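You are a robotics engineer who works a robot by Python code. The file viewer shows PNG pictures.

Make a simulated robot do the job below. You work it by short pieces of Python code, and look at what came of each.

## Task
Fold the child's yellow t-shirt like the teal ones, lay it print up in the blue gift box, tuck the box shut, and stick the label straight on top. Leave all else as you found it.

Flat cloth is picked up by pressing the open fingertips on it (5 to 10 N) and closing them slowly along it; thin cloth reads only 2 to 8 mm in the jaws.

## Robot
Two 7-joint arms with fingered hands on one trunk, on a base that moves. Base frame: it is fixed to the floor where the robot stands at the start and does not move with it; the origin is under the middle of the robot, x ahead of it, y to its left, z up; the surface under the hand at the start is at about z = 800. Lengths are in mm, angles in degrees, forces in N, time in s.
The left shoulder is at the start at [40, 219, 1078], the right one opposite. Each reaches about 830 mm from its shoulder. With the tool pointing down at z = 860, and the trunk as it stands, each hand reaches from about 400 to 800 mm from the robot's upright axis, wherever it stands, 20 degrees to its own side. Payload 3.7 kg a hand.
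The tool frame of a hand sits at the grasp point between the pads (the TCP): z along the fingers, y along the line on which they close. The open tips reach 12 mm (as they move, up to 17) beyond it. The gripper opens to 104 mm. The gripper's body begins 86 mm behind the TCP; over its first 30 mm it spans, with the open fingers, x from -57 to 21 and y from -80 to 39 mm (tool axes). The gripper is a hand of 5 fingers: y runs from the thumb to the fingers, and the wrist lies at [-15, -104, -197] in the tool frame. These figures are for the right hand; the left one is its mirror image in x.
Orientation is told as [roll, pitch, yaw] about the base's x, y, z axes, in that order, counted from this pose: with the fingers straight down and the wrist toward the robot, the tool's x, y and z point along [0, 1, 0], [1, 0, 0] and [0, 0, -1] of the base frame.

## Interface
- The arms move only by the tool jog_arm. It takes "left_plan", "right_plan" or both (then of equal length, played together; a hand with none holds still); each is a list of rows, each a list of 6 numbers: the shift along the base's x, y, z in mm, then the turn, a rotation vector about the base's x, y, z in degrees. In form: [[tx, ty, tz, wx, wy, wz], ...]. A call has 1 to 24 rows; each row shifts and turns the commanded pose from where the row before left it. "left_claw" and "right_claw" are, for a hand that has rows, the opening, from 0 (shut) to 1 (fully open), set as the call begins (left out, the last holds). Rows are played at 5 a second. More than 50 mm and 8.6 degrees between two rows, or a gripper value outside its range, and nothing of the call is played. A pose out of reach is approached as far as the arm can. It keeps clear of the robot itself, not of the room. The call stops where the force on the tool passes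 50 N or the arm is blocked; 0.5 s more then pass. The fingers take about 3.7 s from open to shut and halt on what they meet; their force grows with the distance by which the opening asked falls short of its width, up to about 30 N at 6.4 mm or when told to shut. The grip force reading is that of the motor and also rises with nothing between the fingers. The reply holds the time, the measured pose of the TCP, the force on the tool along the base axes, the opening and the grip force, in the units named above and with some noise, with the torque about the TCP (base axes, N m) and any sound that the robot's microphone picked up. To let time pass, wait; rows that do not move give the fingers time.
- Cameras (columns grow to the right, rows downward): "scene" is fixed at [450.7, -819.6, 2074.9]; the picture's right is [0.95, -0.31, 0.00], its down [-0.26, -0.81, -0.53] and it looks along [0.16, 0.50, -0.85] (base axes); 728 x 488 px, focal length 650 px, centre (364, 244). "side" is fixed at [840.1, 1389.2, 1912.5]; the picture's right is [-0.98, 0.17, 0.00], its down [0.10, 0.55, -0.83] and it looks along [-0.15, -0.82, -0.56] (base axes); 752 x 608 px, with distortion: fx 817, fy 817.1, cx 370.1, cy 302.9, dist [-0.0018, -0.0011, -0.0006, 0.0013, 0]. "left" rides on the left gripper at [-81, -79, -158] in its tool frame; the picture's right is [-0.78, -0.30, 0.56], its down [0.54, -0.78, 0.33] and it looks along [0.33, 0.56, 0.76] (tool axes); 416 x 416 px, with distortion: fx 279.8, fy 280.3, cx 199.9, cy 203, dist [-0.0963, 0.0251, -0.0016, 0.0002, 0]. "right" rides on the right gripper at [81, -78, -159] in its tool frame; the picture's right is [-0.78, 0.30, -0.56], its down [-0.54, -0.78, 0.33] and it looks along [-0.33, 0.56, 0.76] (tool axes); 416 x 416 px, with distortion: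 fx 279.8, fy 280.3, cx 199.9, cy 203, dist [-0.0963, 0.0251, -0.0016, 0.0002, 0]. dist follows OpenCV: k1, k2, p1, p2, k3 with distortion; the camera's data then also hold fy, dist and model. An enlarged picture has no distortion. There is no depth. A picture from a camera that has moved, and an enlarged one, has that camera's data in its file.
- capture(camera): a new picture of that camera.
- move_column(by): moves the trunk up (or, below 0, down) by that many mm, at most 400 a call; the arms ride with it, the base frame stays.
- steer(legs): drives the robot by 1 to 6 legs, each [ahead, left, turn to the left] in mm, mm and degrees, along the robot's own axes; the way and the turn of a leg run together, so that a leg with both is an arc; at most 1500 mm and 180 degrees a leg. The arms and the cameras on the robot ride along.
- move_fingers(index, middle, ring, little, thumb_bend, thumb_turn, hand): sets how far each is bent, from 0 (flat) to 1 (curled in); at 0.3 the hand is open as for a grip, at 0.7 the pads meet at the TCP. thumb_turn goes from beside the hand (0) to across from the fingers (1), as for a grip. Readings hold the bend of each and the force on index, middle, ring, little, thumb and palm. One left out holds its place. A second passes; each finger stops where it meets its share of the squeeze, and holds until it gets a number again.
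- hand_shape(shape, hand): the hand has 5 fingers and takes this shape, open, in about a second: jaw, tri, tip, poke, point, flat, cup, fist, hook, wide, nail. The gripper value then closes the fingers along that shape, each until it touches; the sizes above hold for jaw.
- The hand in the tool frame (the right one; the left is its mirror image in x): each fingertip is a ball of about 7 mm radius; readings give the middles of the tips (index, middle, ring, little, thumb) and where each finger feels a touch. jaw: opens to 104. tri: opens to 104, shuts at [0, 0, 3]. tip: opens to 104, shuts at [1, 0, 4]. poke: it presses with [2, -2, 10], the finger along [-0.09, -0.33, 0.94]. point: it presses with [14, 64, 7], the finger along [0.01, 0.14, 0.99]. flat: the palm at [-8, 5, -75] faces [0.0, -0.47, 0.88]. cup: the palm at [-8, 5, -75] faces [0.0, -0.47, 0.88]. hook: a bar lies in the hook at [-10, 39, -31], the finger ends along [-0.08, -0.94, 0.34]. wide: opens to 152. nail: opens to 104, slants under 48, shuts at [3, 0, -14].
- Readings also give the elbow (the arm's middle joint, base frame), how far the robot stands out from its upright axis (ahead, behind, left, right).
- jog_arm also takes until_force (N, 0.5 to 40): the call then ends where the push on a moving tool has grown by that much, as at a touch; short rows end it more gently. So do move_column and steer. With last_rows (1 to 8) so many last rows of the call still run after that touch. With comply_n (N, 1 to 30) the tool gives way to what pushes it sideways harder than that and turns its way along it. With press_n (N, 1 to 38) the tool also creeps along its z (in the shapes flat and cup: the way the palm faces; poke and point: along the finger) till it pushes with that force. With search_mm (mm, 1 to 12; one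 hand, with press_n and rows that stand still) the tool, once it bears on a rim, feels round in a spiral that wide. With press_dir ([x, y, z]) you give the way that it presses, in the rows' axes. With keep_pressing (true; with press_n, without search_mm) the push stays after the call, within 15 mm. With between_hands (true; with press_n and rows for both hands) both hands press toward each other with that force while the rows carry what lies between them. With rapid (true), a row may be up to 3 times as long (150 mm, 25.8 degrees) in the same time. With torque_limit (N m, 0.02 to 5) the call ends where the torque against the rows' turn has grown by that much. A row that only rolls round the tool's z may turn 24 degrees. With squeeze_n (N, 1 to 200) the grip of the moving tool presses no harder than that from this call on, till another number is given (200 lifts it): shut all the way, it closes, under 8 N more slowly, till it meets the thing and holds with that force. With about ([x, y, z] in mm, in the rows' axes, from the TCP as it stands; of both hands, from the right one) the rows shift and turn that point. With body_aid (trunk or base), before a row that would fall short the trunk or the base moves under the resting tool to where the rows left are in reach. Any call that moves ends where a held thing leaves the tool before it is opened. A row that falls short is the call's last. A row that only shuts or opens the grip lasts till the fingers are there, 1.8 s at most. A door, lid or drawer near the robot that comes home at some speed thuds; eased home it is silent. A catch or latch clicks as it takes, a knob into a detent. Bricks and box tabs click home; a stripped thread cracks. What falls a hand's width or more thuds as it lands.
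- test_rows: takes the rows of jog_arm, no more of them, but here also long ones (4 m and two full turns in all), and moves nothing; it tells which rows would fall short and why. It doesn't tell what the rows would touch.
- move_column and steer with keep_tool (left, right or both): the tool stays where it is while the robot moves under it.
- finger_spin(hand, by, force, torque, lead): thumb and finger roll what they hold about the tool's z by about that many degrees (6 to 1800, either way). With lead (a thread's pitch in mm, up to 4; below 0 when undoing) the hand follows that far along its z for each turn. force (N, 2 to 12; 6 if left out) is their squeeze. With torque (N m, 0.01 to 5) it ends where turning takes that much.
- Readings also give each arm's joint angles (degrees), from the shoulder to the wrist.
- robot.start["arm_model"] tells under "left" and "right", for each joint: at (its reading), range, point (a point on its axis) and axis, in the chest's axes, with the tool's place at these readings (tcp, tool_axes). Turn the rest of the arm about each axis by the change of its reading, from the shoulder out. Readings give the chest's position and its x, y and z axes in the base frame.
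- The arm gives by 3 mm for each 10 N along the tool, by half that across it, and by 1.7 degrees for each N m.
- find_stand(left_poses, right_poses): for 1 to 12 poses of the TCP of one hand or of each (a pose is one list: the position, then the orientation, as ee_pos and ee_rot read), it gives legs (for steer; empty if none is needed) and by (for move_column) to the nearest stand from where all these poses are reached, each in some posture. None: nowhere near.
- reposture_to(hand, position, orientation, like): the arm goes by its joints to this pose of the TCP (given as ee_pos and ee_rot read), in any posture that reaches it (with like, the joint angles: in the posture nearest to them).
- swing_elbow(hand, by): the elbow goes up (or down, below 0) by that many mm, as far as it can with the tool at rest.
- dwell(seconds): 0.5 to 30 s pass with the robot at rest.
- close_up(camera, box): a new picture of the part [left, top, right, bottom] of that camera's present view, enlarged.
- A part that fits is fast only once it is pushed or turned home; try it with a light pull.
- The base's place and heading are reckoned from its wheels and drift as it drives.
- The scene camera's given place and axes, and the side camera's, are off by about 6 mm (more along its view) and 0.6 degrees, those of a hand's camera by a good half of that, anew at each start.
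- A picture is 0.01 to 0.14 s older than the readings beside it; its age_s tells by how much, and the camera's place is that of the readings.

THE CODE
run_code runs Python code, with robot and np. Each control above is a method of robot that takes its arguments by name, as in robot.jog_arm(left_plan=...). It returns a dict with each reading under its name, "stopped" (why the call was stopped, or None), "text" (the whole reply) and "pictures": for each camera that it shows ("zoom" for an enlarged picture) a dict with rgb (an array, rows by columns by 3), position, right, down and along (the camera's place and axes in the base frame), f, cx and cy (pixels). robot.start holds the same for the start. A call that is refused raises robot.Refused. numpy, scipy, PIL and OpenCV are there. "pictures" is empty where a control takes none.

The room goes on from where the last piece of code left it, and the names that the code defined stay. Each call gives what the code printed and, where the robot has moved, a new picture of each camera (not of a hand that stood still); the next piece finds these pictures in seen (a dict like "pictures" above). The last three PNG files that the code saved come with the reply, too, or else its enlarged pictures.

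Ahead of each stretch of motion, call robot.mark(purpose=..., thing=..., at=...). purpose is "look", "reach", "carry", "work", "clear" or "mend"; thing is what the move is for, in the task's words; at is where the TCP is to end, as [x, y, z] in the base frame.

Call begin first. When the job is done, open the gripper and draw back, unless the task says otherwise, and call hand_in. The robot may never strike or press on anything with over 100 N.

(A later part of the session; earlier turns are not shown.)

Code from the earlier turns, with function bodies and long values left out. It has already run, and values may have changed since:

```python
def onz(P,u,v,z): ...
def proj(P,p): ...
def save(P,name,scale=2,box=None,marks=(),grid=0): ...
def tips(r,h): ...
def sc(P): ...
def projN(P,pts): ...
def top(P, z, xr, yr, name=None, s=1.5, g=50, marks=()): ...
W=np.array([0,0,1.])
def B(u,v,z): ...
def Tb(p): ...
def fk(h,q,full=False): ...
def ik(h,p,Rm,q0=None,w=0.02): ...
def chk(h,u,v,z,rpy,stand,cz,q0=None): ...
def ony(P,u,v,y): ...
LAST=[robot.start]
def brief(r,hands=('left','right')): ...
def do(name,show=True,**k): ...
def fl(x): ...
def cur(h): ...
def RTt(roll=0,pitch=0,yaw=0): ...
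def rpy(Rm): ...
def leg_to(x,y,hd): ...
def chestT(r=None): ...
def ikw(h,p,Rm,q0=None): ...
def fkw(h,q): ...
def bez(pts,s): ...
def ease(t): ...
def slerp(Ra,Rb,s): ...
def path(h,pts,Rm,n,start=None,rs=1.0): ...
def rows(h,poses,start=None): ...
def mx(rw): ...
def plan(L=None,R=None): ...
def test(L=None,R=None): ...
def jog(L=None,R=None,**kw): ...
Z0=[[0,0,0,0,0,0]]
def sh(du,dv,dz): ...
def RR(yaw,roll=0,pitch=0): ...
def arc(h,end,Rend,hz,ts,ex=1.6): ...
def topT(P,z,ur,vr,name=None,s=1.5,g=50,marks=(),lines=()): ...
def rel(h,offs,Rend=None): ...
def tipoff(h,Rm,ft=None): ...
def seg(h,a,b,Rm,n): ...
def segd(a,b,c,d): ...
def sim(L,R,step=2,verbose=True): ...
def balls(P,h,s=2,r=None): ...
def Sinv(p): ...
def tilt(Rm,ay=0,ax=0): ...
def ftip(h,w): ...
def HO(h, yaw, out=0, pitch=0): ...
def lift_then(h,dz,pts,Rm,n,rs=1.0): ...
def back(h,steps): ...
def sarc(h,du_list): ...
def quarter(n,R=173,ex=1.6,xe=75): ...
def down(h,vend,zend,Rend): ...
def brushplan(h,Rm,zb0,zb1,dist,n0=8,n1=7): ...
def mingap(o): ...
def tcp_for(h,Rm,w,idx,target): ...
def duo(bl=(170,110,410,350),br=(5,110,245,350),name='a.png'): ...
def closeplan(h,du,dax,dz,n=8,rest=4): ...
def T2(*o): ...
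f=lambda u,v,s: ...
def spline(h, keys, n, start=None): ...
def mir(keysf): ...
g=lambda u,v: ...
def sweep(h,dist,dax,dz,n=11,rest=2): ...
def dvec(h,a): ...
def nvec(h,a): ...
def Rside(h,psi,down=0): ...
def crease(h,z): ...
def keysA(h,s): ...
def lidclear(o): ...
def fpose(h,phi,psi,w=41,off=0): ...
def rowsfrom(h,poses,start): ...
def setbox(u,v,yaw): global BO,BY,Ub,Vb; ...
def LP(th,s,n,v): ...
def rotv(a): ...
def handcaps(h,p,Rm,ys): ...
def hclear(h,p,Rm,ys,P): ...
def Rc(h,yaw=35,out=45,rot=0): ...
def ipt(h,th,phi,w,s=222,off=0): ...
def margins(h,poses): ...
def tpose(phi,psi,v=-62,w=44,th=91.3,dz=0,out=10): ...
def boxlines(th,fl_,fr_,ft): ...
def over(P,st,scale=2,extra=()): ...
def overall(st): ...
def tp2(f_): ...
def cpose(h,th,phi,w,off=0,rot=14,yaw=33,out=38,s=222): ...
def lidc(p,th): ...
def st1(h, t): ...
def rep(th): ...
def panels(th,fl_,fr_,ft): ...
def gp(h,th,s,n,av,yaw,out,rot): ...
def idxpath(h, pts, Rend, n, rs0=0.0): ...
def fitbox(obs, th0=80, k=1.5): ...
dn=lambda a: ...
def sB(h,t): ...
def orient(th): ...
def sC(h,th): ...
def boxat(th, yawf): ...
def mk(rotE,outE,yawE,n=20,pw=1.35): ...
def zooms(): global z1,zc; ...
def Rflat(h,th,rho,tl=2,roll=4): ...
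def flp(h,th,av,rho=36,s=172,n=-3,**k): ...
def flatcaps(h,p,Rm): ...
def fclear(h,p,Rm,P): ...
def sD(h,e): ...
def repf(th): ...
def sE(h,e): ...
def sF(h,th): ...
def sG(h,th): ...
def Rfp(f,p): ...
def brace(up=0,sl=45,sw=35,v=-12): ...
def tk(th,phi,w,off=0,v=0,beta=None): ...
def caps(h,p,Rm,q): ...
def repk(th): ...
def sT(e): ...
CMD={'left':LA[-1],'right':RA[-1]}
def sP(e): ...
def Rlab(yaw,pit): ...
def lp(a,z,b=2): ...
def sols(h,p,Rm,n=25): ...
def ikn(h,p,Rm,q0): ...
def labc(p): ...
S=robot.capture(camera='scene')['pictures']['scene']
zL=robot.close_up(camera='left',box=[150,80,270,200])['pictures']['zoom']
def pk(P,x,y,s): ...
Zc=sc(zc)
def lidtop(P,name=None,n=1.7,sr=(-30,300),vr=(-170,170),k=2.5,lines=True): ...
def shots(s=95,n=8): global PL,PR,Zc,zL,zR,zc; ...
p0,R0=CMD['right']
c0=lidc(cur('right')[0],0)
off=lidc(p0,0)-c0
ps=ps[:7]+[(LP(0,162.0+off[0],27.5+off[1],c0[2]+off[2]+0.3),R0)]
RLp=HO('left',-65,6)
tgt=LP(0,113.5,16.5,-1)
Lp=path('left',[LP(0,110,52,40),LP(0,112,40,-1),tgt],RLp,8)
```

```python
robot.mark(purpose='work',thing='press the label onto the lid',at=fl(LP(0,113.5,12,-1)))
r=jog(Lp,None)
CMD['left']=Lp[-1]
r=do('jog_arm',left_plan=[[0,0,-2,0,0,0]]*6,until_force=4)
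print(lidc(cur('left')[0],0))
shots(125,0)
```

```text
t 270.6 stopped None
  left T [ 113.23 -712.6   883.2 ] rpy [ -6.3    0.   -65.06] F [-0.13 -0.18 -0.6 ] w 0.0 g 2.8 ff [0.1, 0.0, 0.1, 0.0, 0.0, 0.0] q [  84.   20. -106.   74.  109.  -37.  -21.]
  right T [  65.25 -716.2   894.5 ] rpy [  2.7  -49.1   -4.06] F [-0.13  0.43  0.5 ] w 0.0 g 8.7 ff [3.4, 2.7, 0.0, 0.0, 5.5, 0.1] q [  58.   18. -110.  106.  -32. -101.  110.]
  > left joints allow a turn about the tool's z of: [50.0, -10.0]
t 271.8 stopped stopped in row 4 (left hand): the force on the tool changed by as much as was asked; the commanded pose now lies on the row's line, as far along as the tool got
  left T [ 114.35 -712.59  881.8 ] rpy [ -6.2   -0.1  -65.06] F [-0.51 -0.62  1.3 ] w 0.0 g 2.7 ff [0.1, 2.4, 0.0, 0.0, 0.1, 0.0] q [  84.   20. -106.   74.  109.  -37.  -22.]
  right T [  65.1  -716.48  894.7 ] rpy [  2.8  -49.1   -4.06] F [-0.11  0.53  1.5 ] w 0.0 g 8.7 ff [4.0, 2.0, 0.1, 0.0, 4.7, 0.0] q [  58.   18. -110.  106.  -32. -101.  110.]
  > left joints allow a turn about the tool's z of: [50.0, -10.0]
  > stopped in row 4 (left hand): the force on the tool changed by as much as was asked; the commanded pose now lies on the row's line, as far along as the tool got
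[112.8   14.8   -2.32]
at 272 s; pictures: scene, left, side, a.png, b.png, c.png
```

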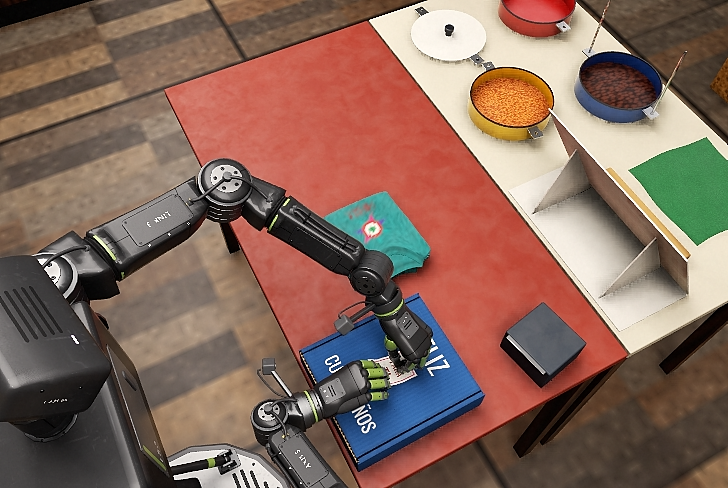

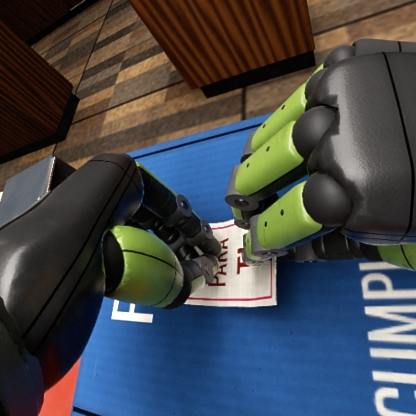

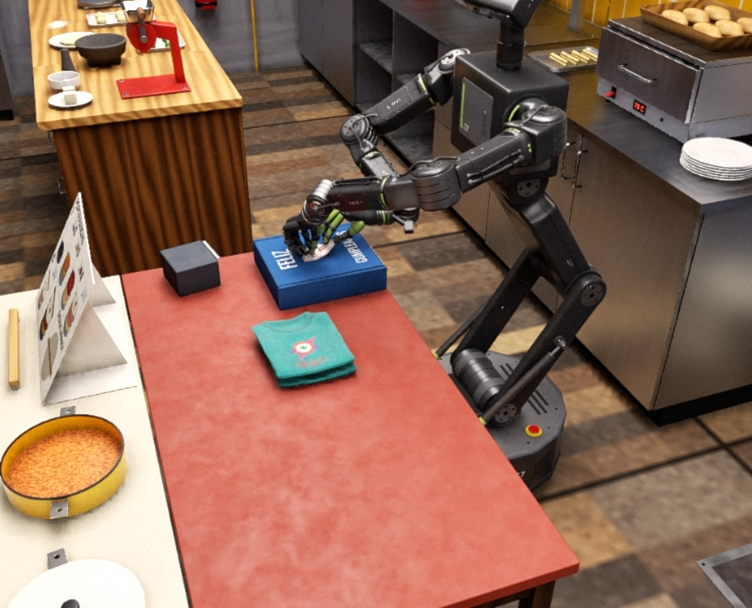

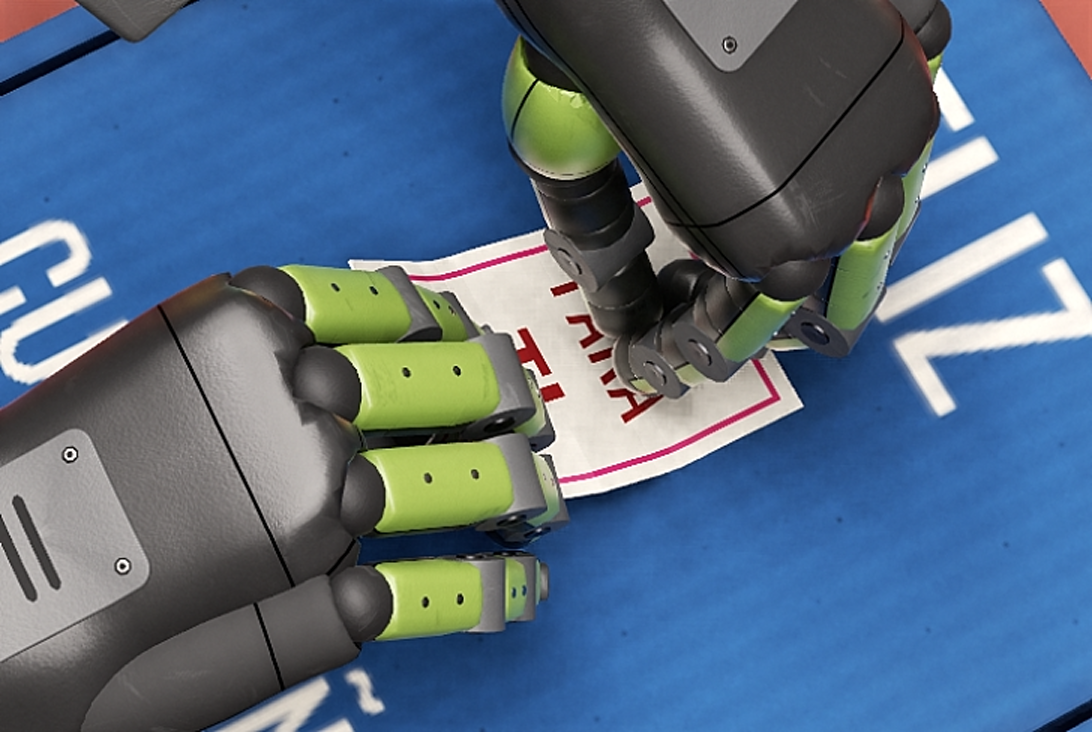

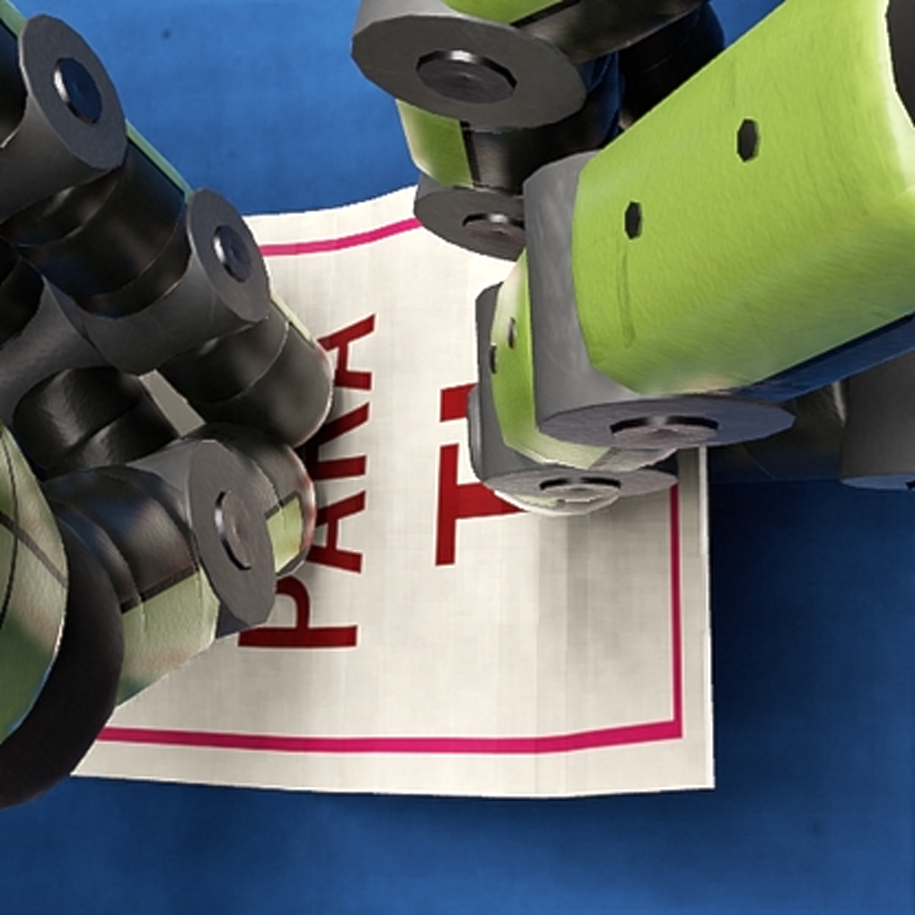

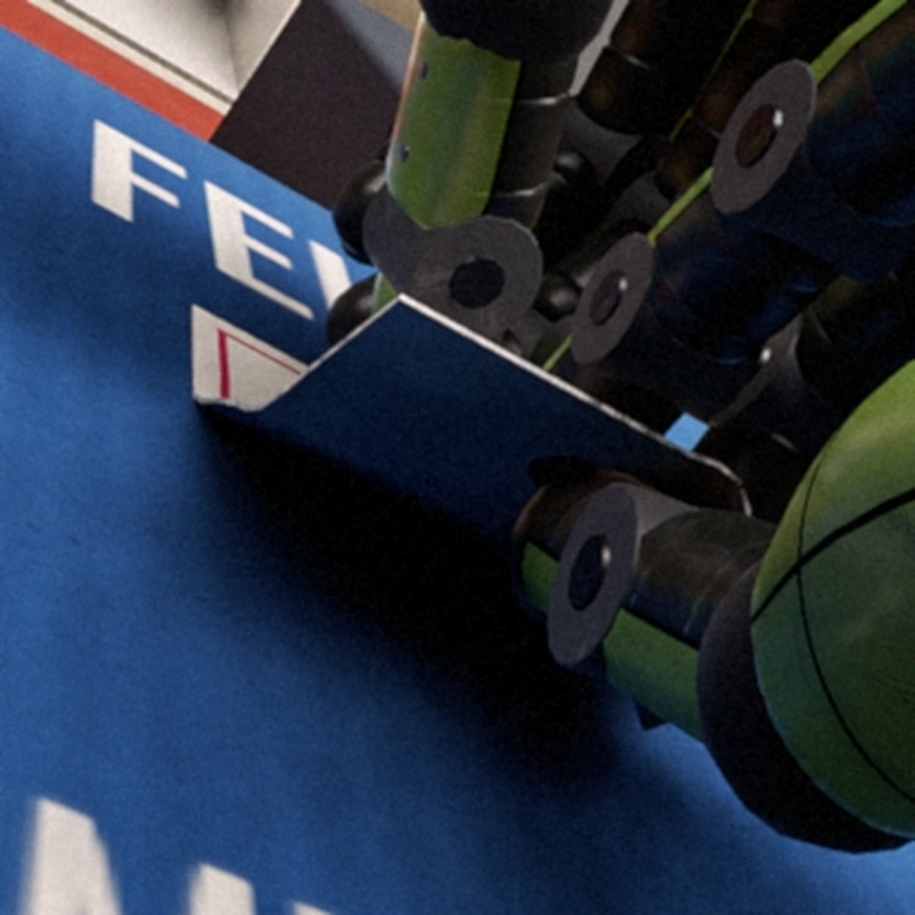

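```python
r=do('jog_arm',left_plan=Z0*4,press_n=5,press_dir=[0,0,-1],keep_pressing=True)
print(lidc(cur('left')[0],0))
robot.mark(purpose='clear',thing='let go of the label',at=fl(LP(0,205,32,-5)))
r=do('jog_arm',right_plan=Z0*2,right_claw=0.16)
print([np.round(lidc(t,0),1) for t in tips(r,'right')])
shots(135,0)
```

```text
t 273.1 stopped None
  left T [ 114.35 -712.59  881.3 ] rpy [ -6.1   -0.2  -65.06] F [ 1.35 -0.43  4.3 ] w 0.0 g 30.2 ff [0.1, 0.0, 0.0, 0.0, 0.1, 0.0] q [  84.   20. -106.   74.  109.  -37.  -22.]
  right T [  65.1  -716.48  894.6 ] rpy [  2.8  -49.2   -4.06] F [-0.16  0.23  1.2 ] w 0.0 g 8.8 ff [4.4, 3.8, 0.0, 0.1, 5.3, 0.1] q [  58.   18. -110.  106.  -32. -101.  110.]
  > left joints allow a turn about the tool's z of: [50.0, -10.0]
[112.8   14.3   -2.32]
t 275.3 stopped None
  left T [ 114.15 -712.56  880.9 ] rpy [ -6.1   -0.2  -65.06] F [-0.59 -0.51  5.2 ] w 0.0 g 3.3 ff [0.0, 7.6, 0.0, 0.0, 0.1, 0.0] q [  84.   20. -106.   73.  109.  -37.  -22.]
  right T [  65.33 -715.1   894.7 ] rpy [  2.8  -49.2   -3.96] F [-0.35 -0.25  0.  ] w 17.1 g 0.0 ff [0.0, 0.1, 0.0, 0.1, 0.0, 0.0] q [  58.   18. -110.  106.  -32. -100.  110.]
  > right joints allow a turn about the tool's z of: [90.0, -130.0]
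[array([149.3,  36. ,   1. ]), array([149.7,  36.2, -15.8]), array([152.7,  39.4, -32.6]), array([161.8,  46.9, -48.9]), array([170.9,  14.2,  -4.2])]
at 275 s; pictures: scene, right, side, a.png, b.png, c.png
```

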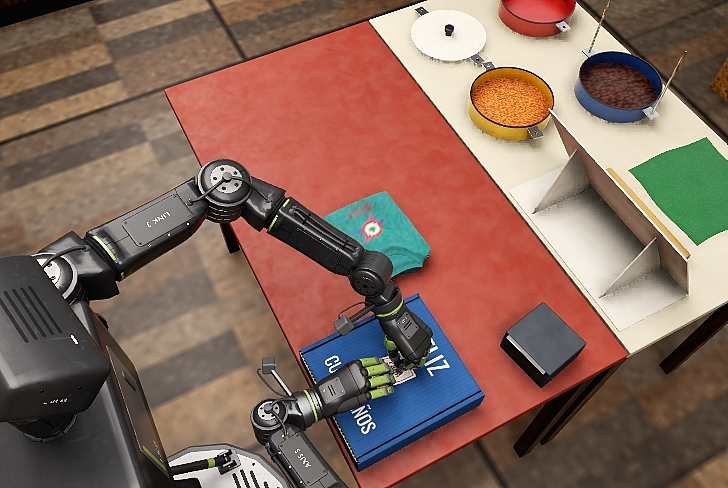

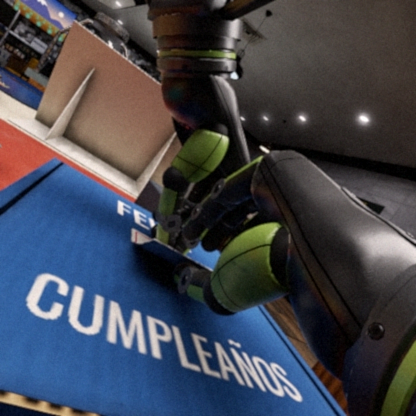

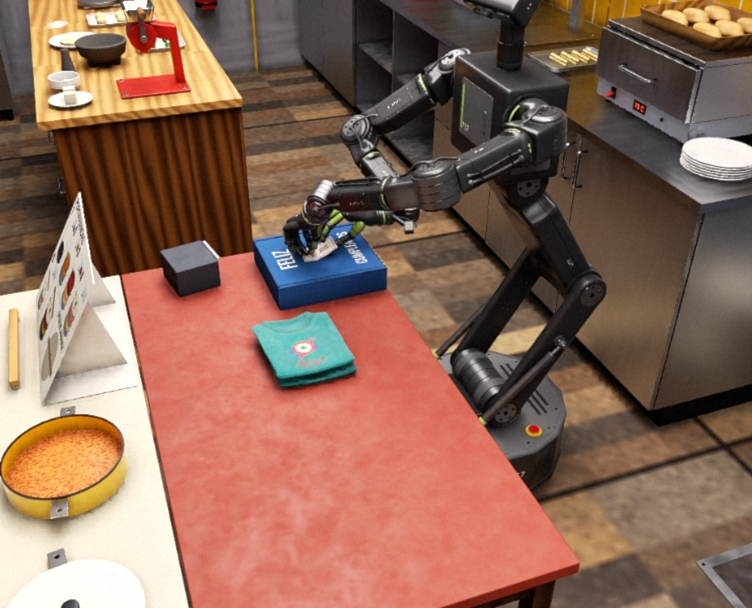

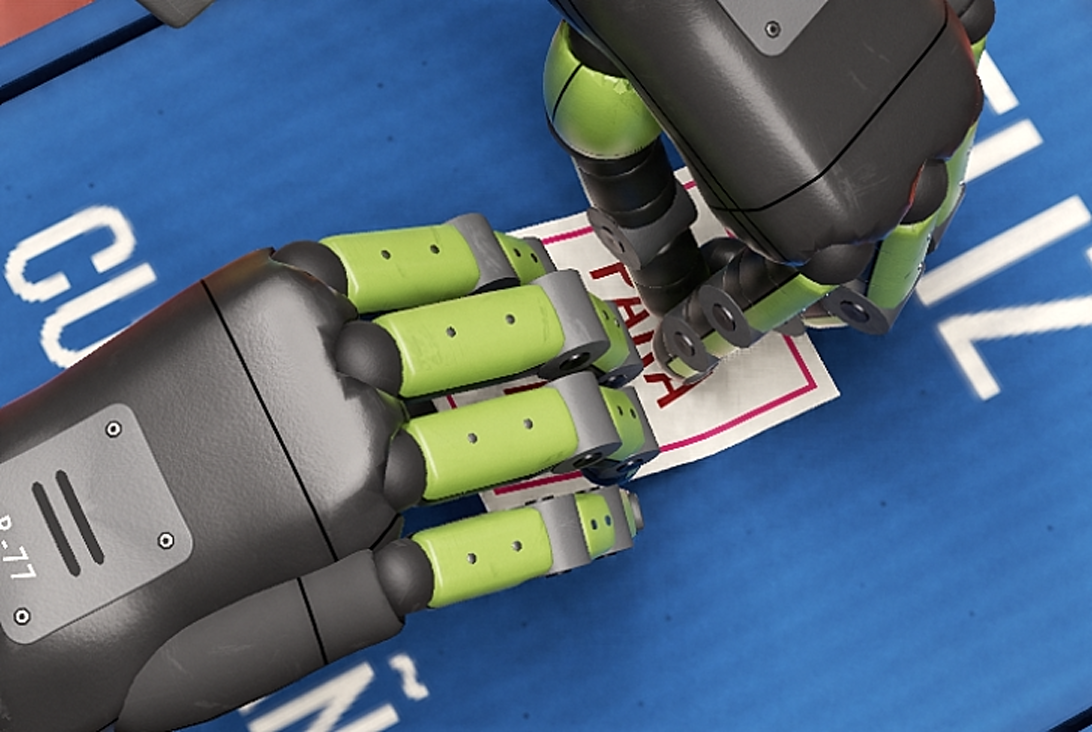

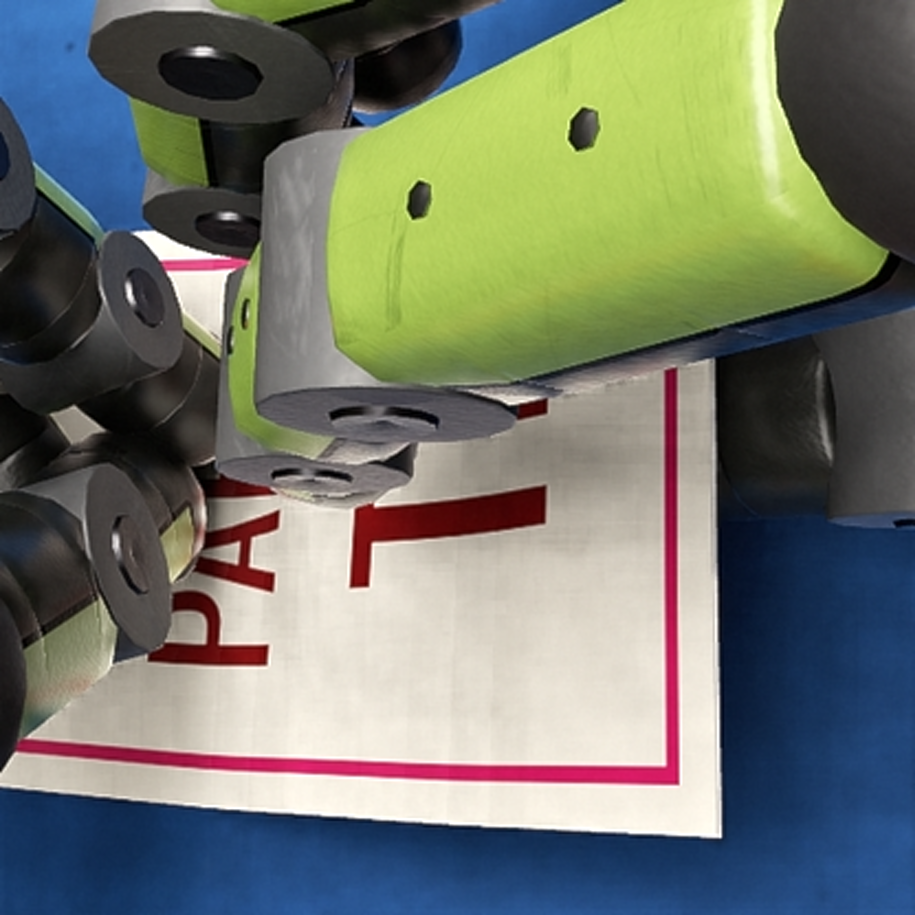

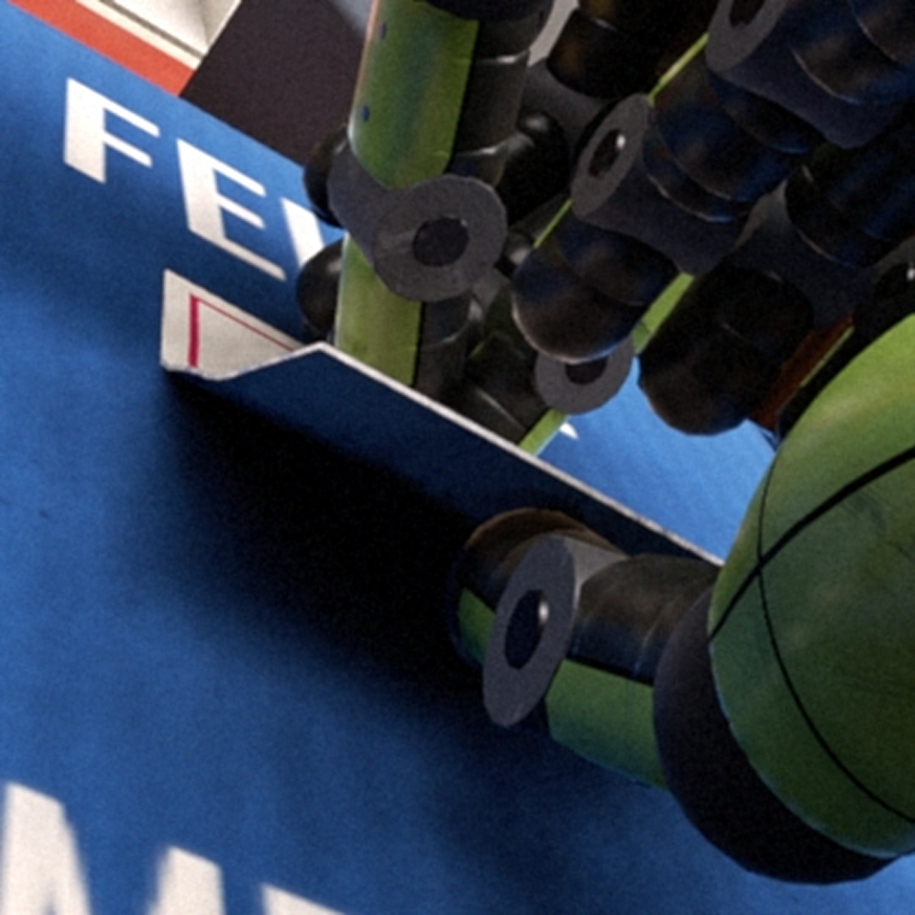

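```python
p0,R0=CMD['right']
Rp=path('right',[p0-Ub*30,p0-Ub*42+W*2,p0-Ub*48+W*10],R0,6,start=CMD['right'])
k=rows('right',Rp,start=CMD['right']);print(robot.test_rows(right_plan=k)['text']);sim(None,Rp,2)
r=do('jog_arm',right_plan=k)
CMD['right']=Rp[-1]
shots(135,0)
```

```text
every row is in reach
right fingertips at the last pose, as now bent (base frame): [[596.0, -406.0, 913.0], [598.0, -423.0, 913.0], [598.0, -440.0, 916.0], [593.0, -456.0, 924.0], [576.0, -414.0, 890.0]]
1  l [ 114. -713.  881.] e0 m44 r [  51. -716.  895.] e0 m22 gap 18 ('thumb', 'fing')
3  l [ 114. -713.  881.] e0 m44 r [  30. -716.  897.] e0 m27 gap 34 ('thumb', 'fing')
5  l [ 114. -713.  881.] e0 m44 r [  18. -716.  904.] e0 m31 gap 44 ('thumb', 'fing')
t 277.0 stopped None
  left T [ 114.15 -712.56  880.8 ] rpy [ -6.1   -0.2  -65.06] F [-0.66 -0.9   5.1 ] w 0.0 g 3.0 ff [0.0, 7.5, 0.1, 0.1, 0.1, 0.1] q [  84.   20. -106.   73.  109.  -37.  -22.]
  right T [  17.16 -716.23  904.2 ] rpy [  2.7  -49.    -3.96] F [-0.81  0.04 -0.3 ] w 17.1 g 0.0 ff [0.0, 0.0, 0.0, 0.0, 0.1, 0.1] q [  50.   19. -106.  114.  -41. -105.  101.]
  > right joints allow a turn about the tool's z of: [70.0, -140.0]
at 277 s; pictures: scene, right, side, a.png, b.png, c.png
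```

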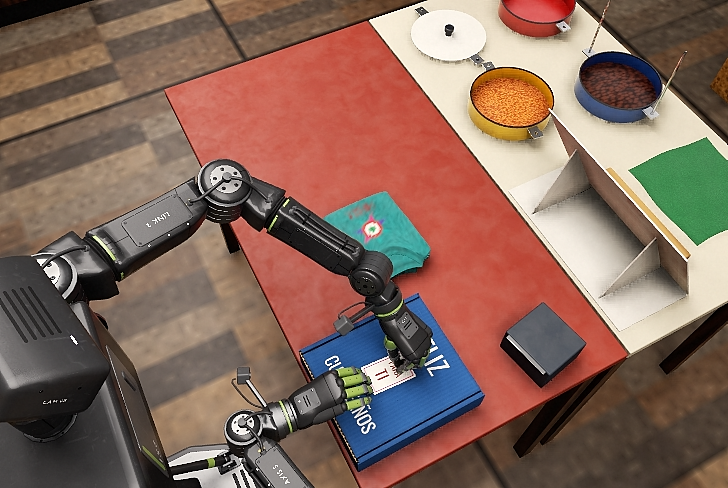

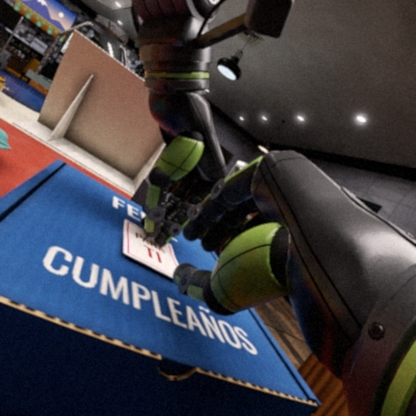

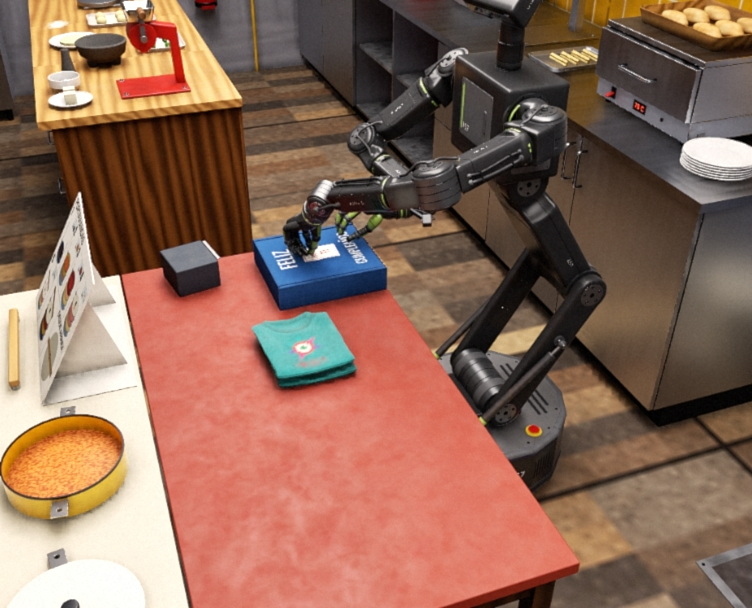

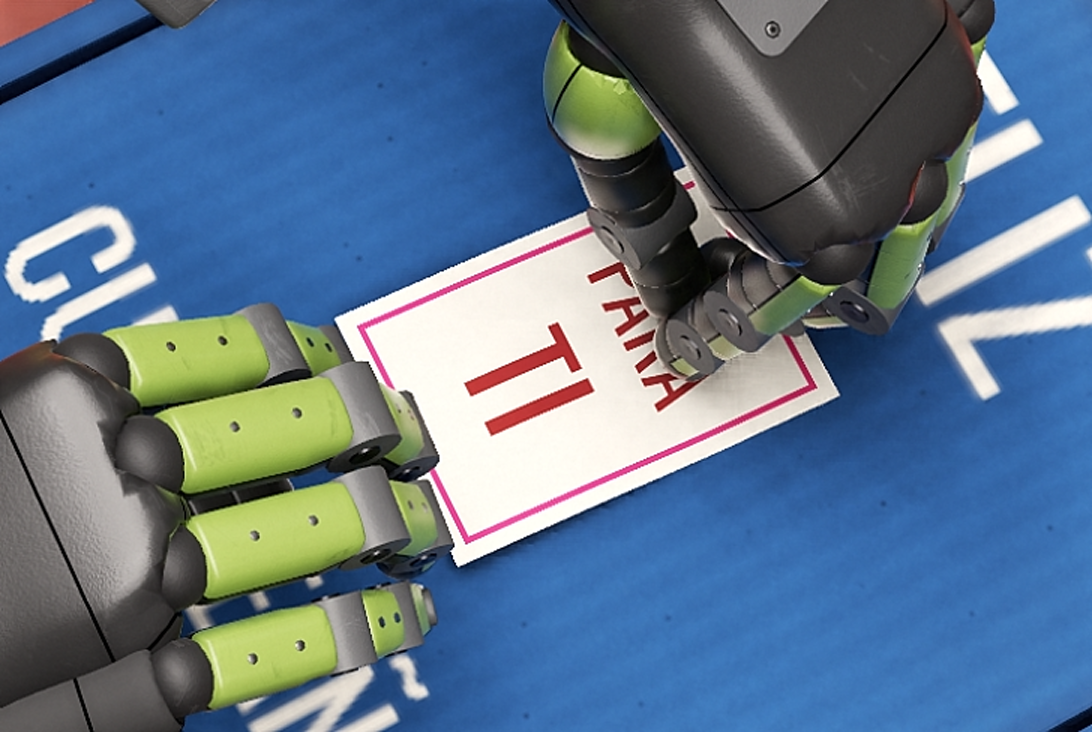

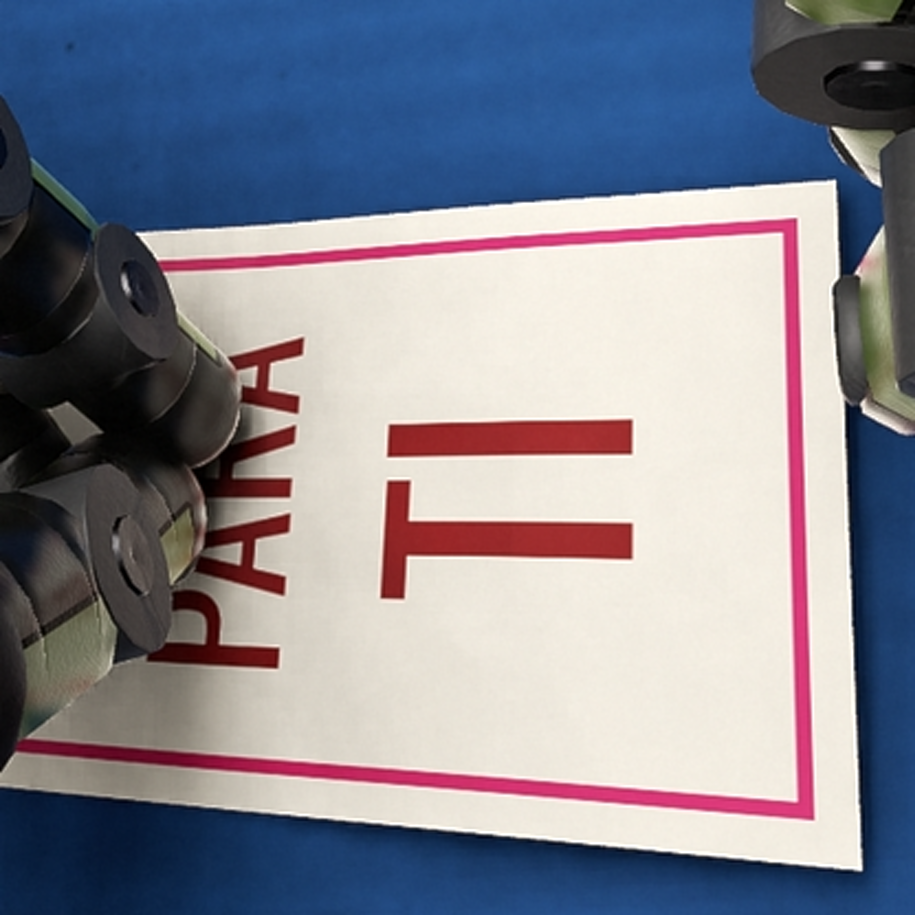

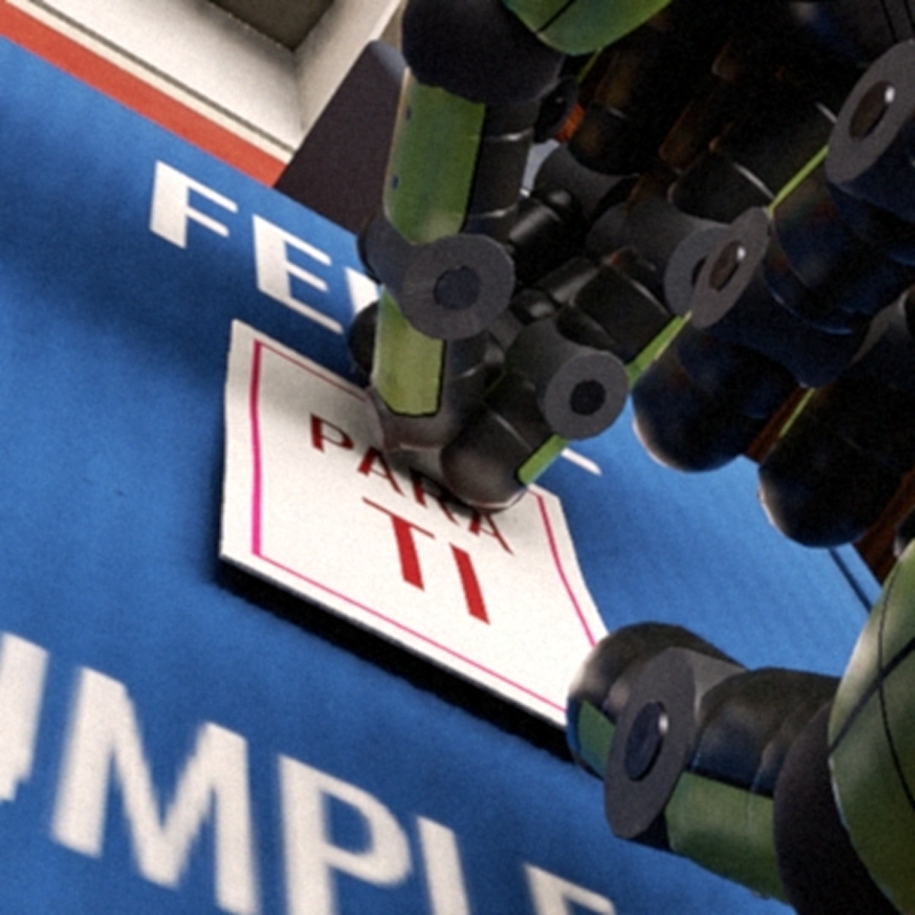

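```python
p0,R0=CMD['right']
tR=LP(0,238,27,-80)
Rp=path('right',[LP(0,225,42,-35),LP(0,238,40,-80),tR],R0,7,start=CMD['right'])
print(robot.test_rows(right_plan=rows('right',Rp,start=CMD['right']))['text'])
pl,Rl=cur('left');mo=tips(LAST[0],'left')[1]-pl
print(lidc(pl+mo,0))
for s_,v_ in((140,1),(178,1),(178,25),(100,25),(100,-22),(178,-22)):
    P=LP(0,s_,lidc(pl+mo,0)[1],v_)-mo
    print(s_,v_,end=' ');sim([(P,Rl)],[(tR,R0)],1)
```

```text
every row is in reach
right fingertips at the last pose, as now bent (base frame): [[582.0, -485.0, 903.0], [584.0, -502.0, 902.0], [584.0, -519.0, 905.0], [579.0, -536.0, 914.0], [562.0, -493.0, 880.0]]
[102.83  10.37   2.9 ]
140 1 0  l [  77. -715.  881.] e0 m44 r [ -10. -792.  894.] e0 m22 gap 67 ('fing', 'fing')
178 1 0  l [  39. -716.  881.] e0 m44 r [ -10. -792.  894.] e0 m22 gap 39 ('fing', 'fing')
178 25 0  l [  39. -692.  881.] e0 m43 r [ -10. -792.  894.] e0 m22 gap 57 ('fing', 'fing')
100 25 0  l [ 117. -690.  881.] e0 m47 r [ -10. -792.  894.] e0 m22 gap 114 ('fing', 'fing')
100 -22 0  l [ 117. -737.  881.] e0 m40 r [ -10. -792.  894.] e0 m22 gap 92 ('fing', 'fing')
178 -22 0  l [  39. -739.  881.] e0 m44 r [ -10. -792.  894.] e0 m22 gap 23 ('fing', 'fing')
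at 277 s; pictures: scene, side
```

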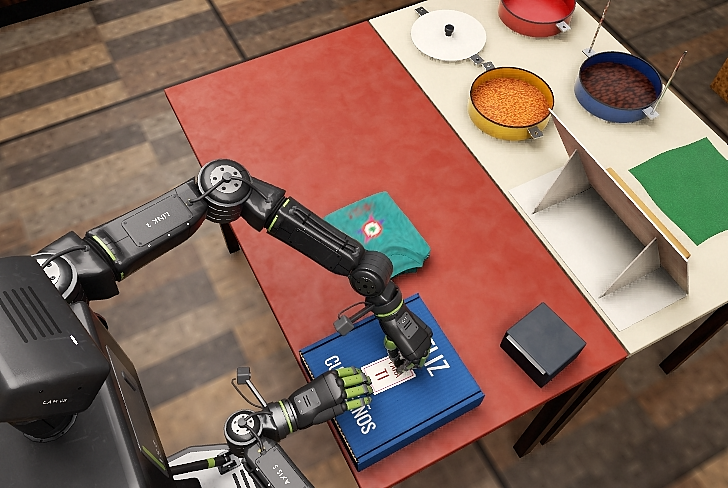

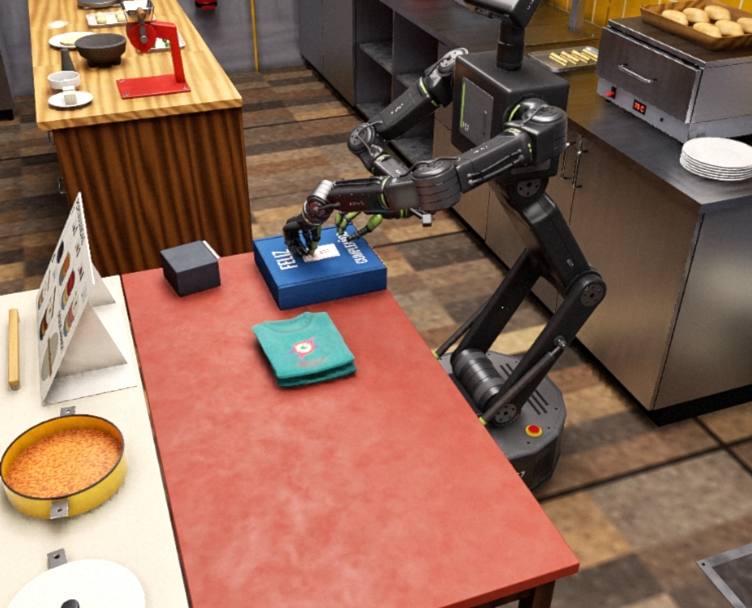

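```python
zlid=(pl+mo)[2]-7.5
for nm,o in (('NL',pk(zL,862,870,2.2)),('NR',pk(zL,835,181,2.2)),('Ledge',pk(zL,0,787,2.2)),('Redge',pk(zL,140,232,2.2))):
    print(nm,lidc(onz(*o,zlid+(2 if nm[0]=='N' else 0)),0))
robot.mark(purpose='reach',thing='steady the blue gift box',at=fl(LP(0,238,22,-80)))
r=do('jog_arm',right_plan=rows('right',Rp,start=CMD['right']))
CMD['right']=Rp[-1]
r=do('jog_arm',right_plan=Z0*6,press_n=8,press_dir=[0,0,-1],keep_pressing=True)
print(lidc(cur('right')[0],0),r.get('right_touches'),[k for k in r if k.startswith('right')])
```

```text
NL [180.18   4.87  33.35]
NR [183.29   4.87 -25.83]
Ledge [97.9   2.87 29.08]
Redge [110.17   2.87 -29.64]
t 278.8 stopped None
  left T [ 114.23 -712.67  880.7 ] rpy [ -6.1   -0.1  -65.06] F [-0.59 -0.51  4.8 ] w 0.0 g 3.1 ff [0.1, 7.2, 0.0, 0.0, 0.0, 0.1] q [  84.   20. -106.   73.  109.  -37.  -22.]
  right T [  -9.8  -792.39  894.4 ] rpy [  2.9  -49.    -3.96] F [-0.36  0.26  0.  ] w 17.1 g 0.0 ff [0.0, 0.1, 0.1, 0.0, 0.1, 0.0] q [  39.   35. -101.  123.  -52.  -98.  100.]
  > right joints allow a turn about the tool's z of: [110.0, -300.0]
t 280.5 stopped None
  left T [ 114.45 -712.61  879.4 ] rpy [ -6.    -0.1  -65.06] F [0.46 0.33 4.2 ] w 0.0 g 2.4 ff [0.0, 5.9, 0.9, 0.0, 0.1, 0.0] q [  83.   20. -106.   73.  109.  -37.  -22.]
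  right T [ -10.43 -792.49  881.3 ] rpy [  3.1  -49.1   -4.16] F [-3.02  0.11  6.  ] w 16.2 g 0.1 ff [0.0, 0.0, 0.0, 0.0, 6.1, 0.0] q [  38.   35. -101.  120.  -54.  -97.  102.]
  > right joints allow a turn about the tool's z of: [110.0, -300.0]
[238.82  14.3  -80.25] None ['right_ee_pos', 'right_ee_rot', 'right_force', 'right_mean force', 'right_still pressing with', 'right_wrist_torque', 'right_gripper_width', 'right_grip_force', 'right_shape', 'right_bend', 'right_finger forces', 'right_fingertips', 'right_touch', 'right_joint angles', 'right_elbow', "right joints allow a turn about the tool's z of"]
at 280 s; pictures: scene, right, side
```

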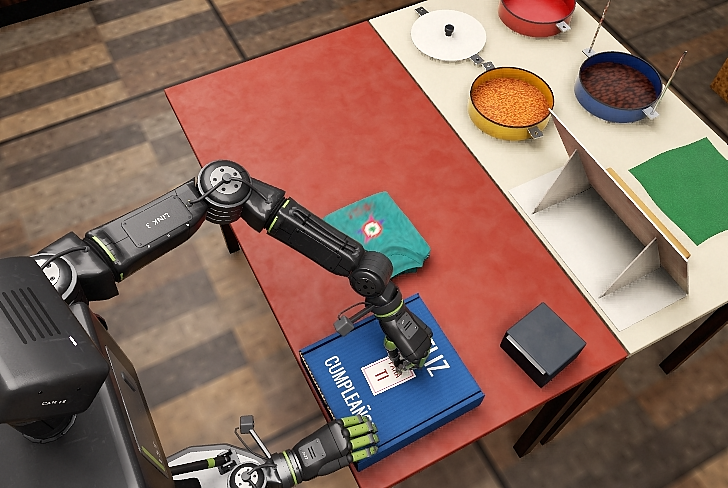

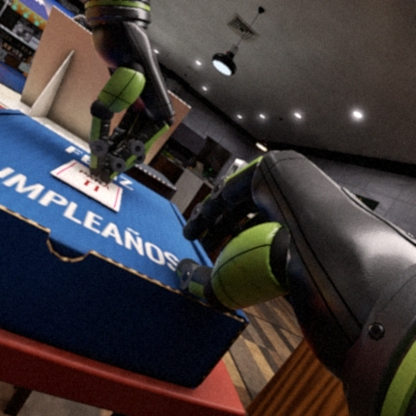

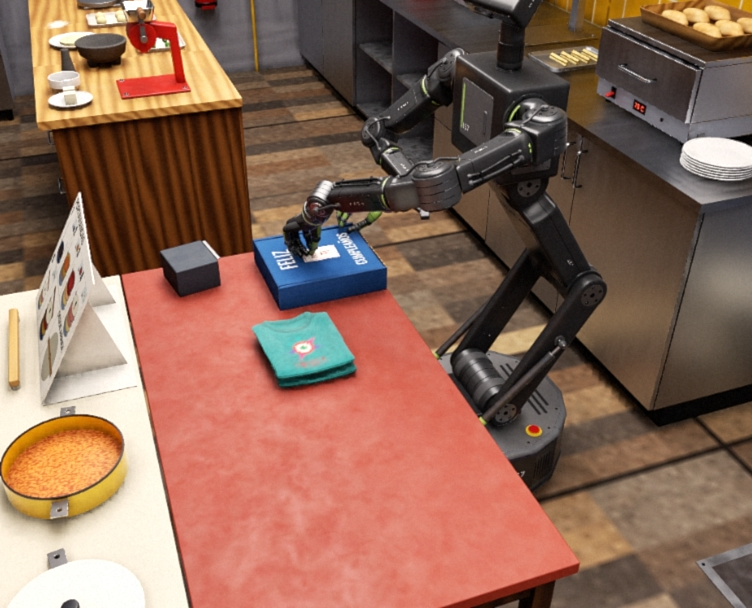

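```python
c=proj(sc(S),LP(0,135,0,0))
zb=robot.close_up(camera='scene',box=[int(c[0]-100),int(c[1]-75),int(c[0]+100),int(c[1]+75)])['pictures']['zoom']
PL=robot.capture(camera='left')['pictures']['left']
a=lidtop(sc(zb),'a.png',n=1,sr=(-10,290),vr=(-140,140),k=3.2)
b=lidtop(PL,'b.png',n=2,sr=(-10,290),vr=(-140,140),k=3.2)
zR=robot.close_up(camera='right',box=[0,130,260,390])['pictures']['zoom'];save(zR,'c.png',2.2)
print(LAST[0]['right_touch'],LAST[0]['left_touch'])
```

```text
[None, None, None, None, [4.2, -15.7, 12.0]] [None, [13.7, -3.4, 6.4], [30.9, 1.8, 7.7], None, None]
at 280 s; pictures: a.png, b.png, c.png
```

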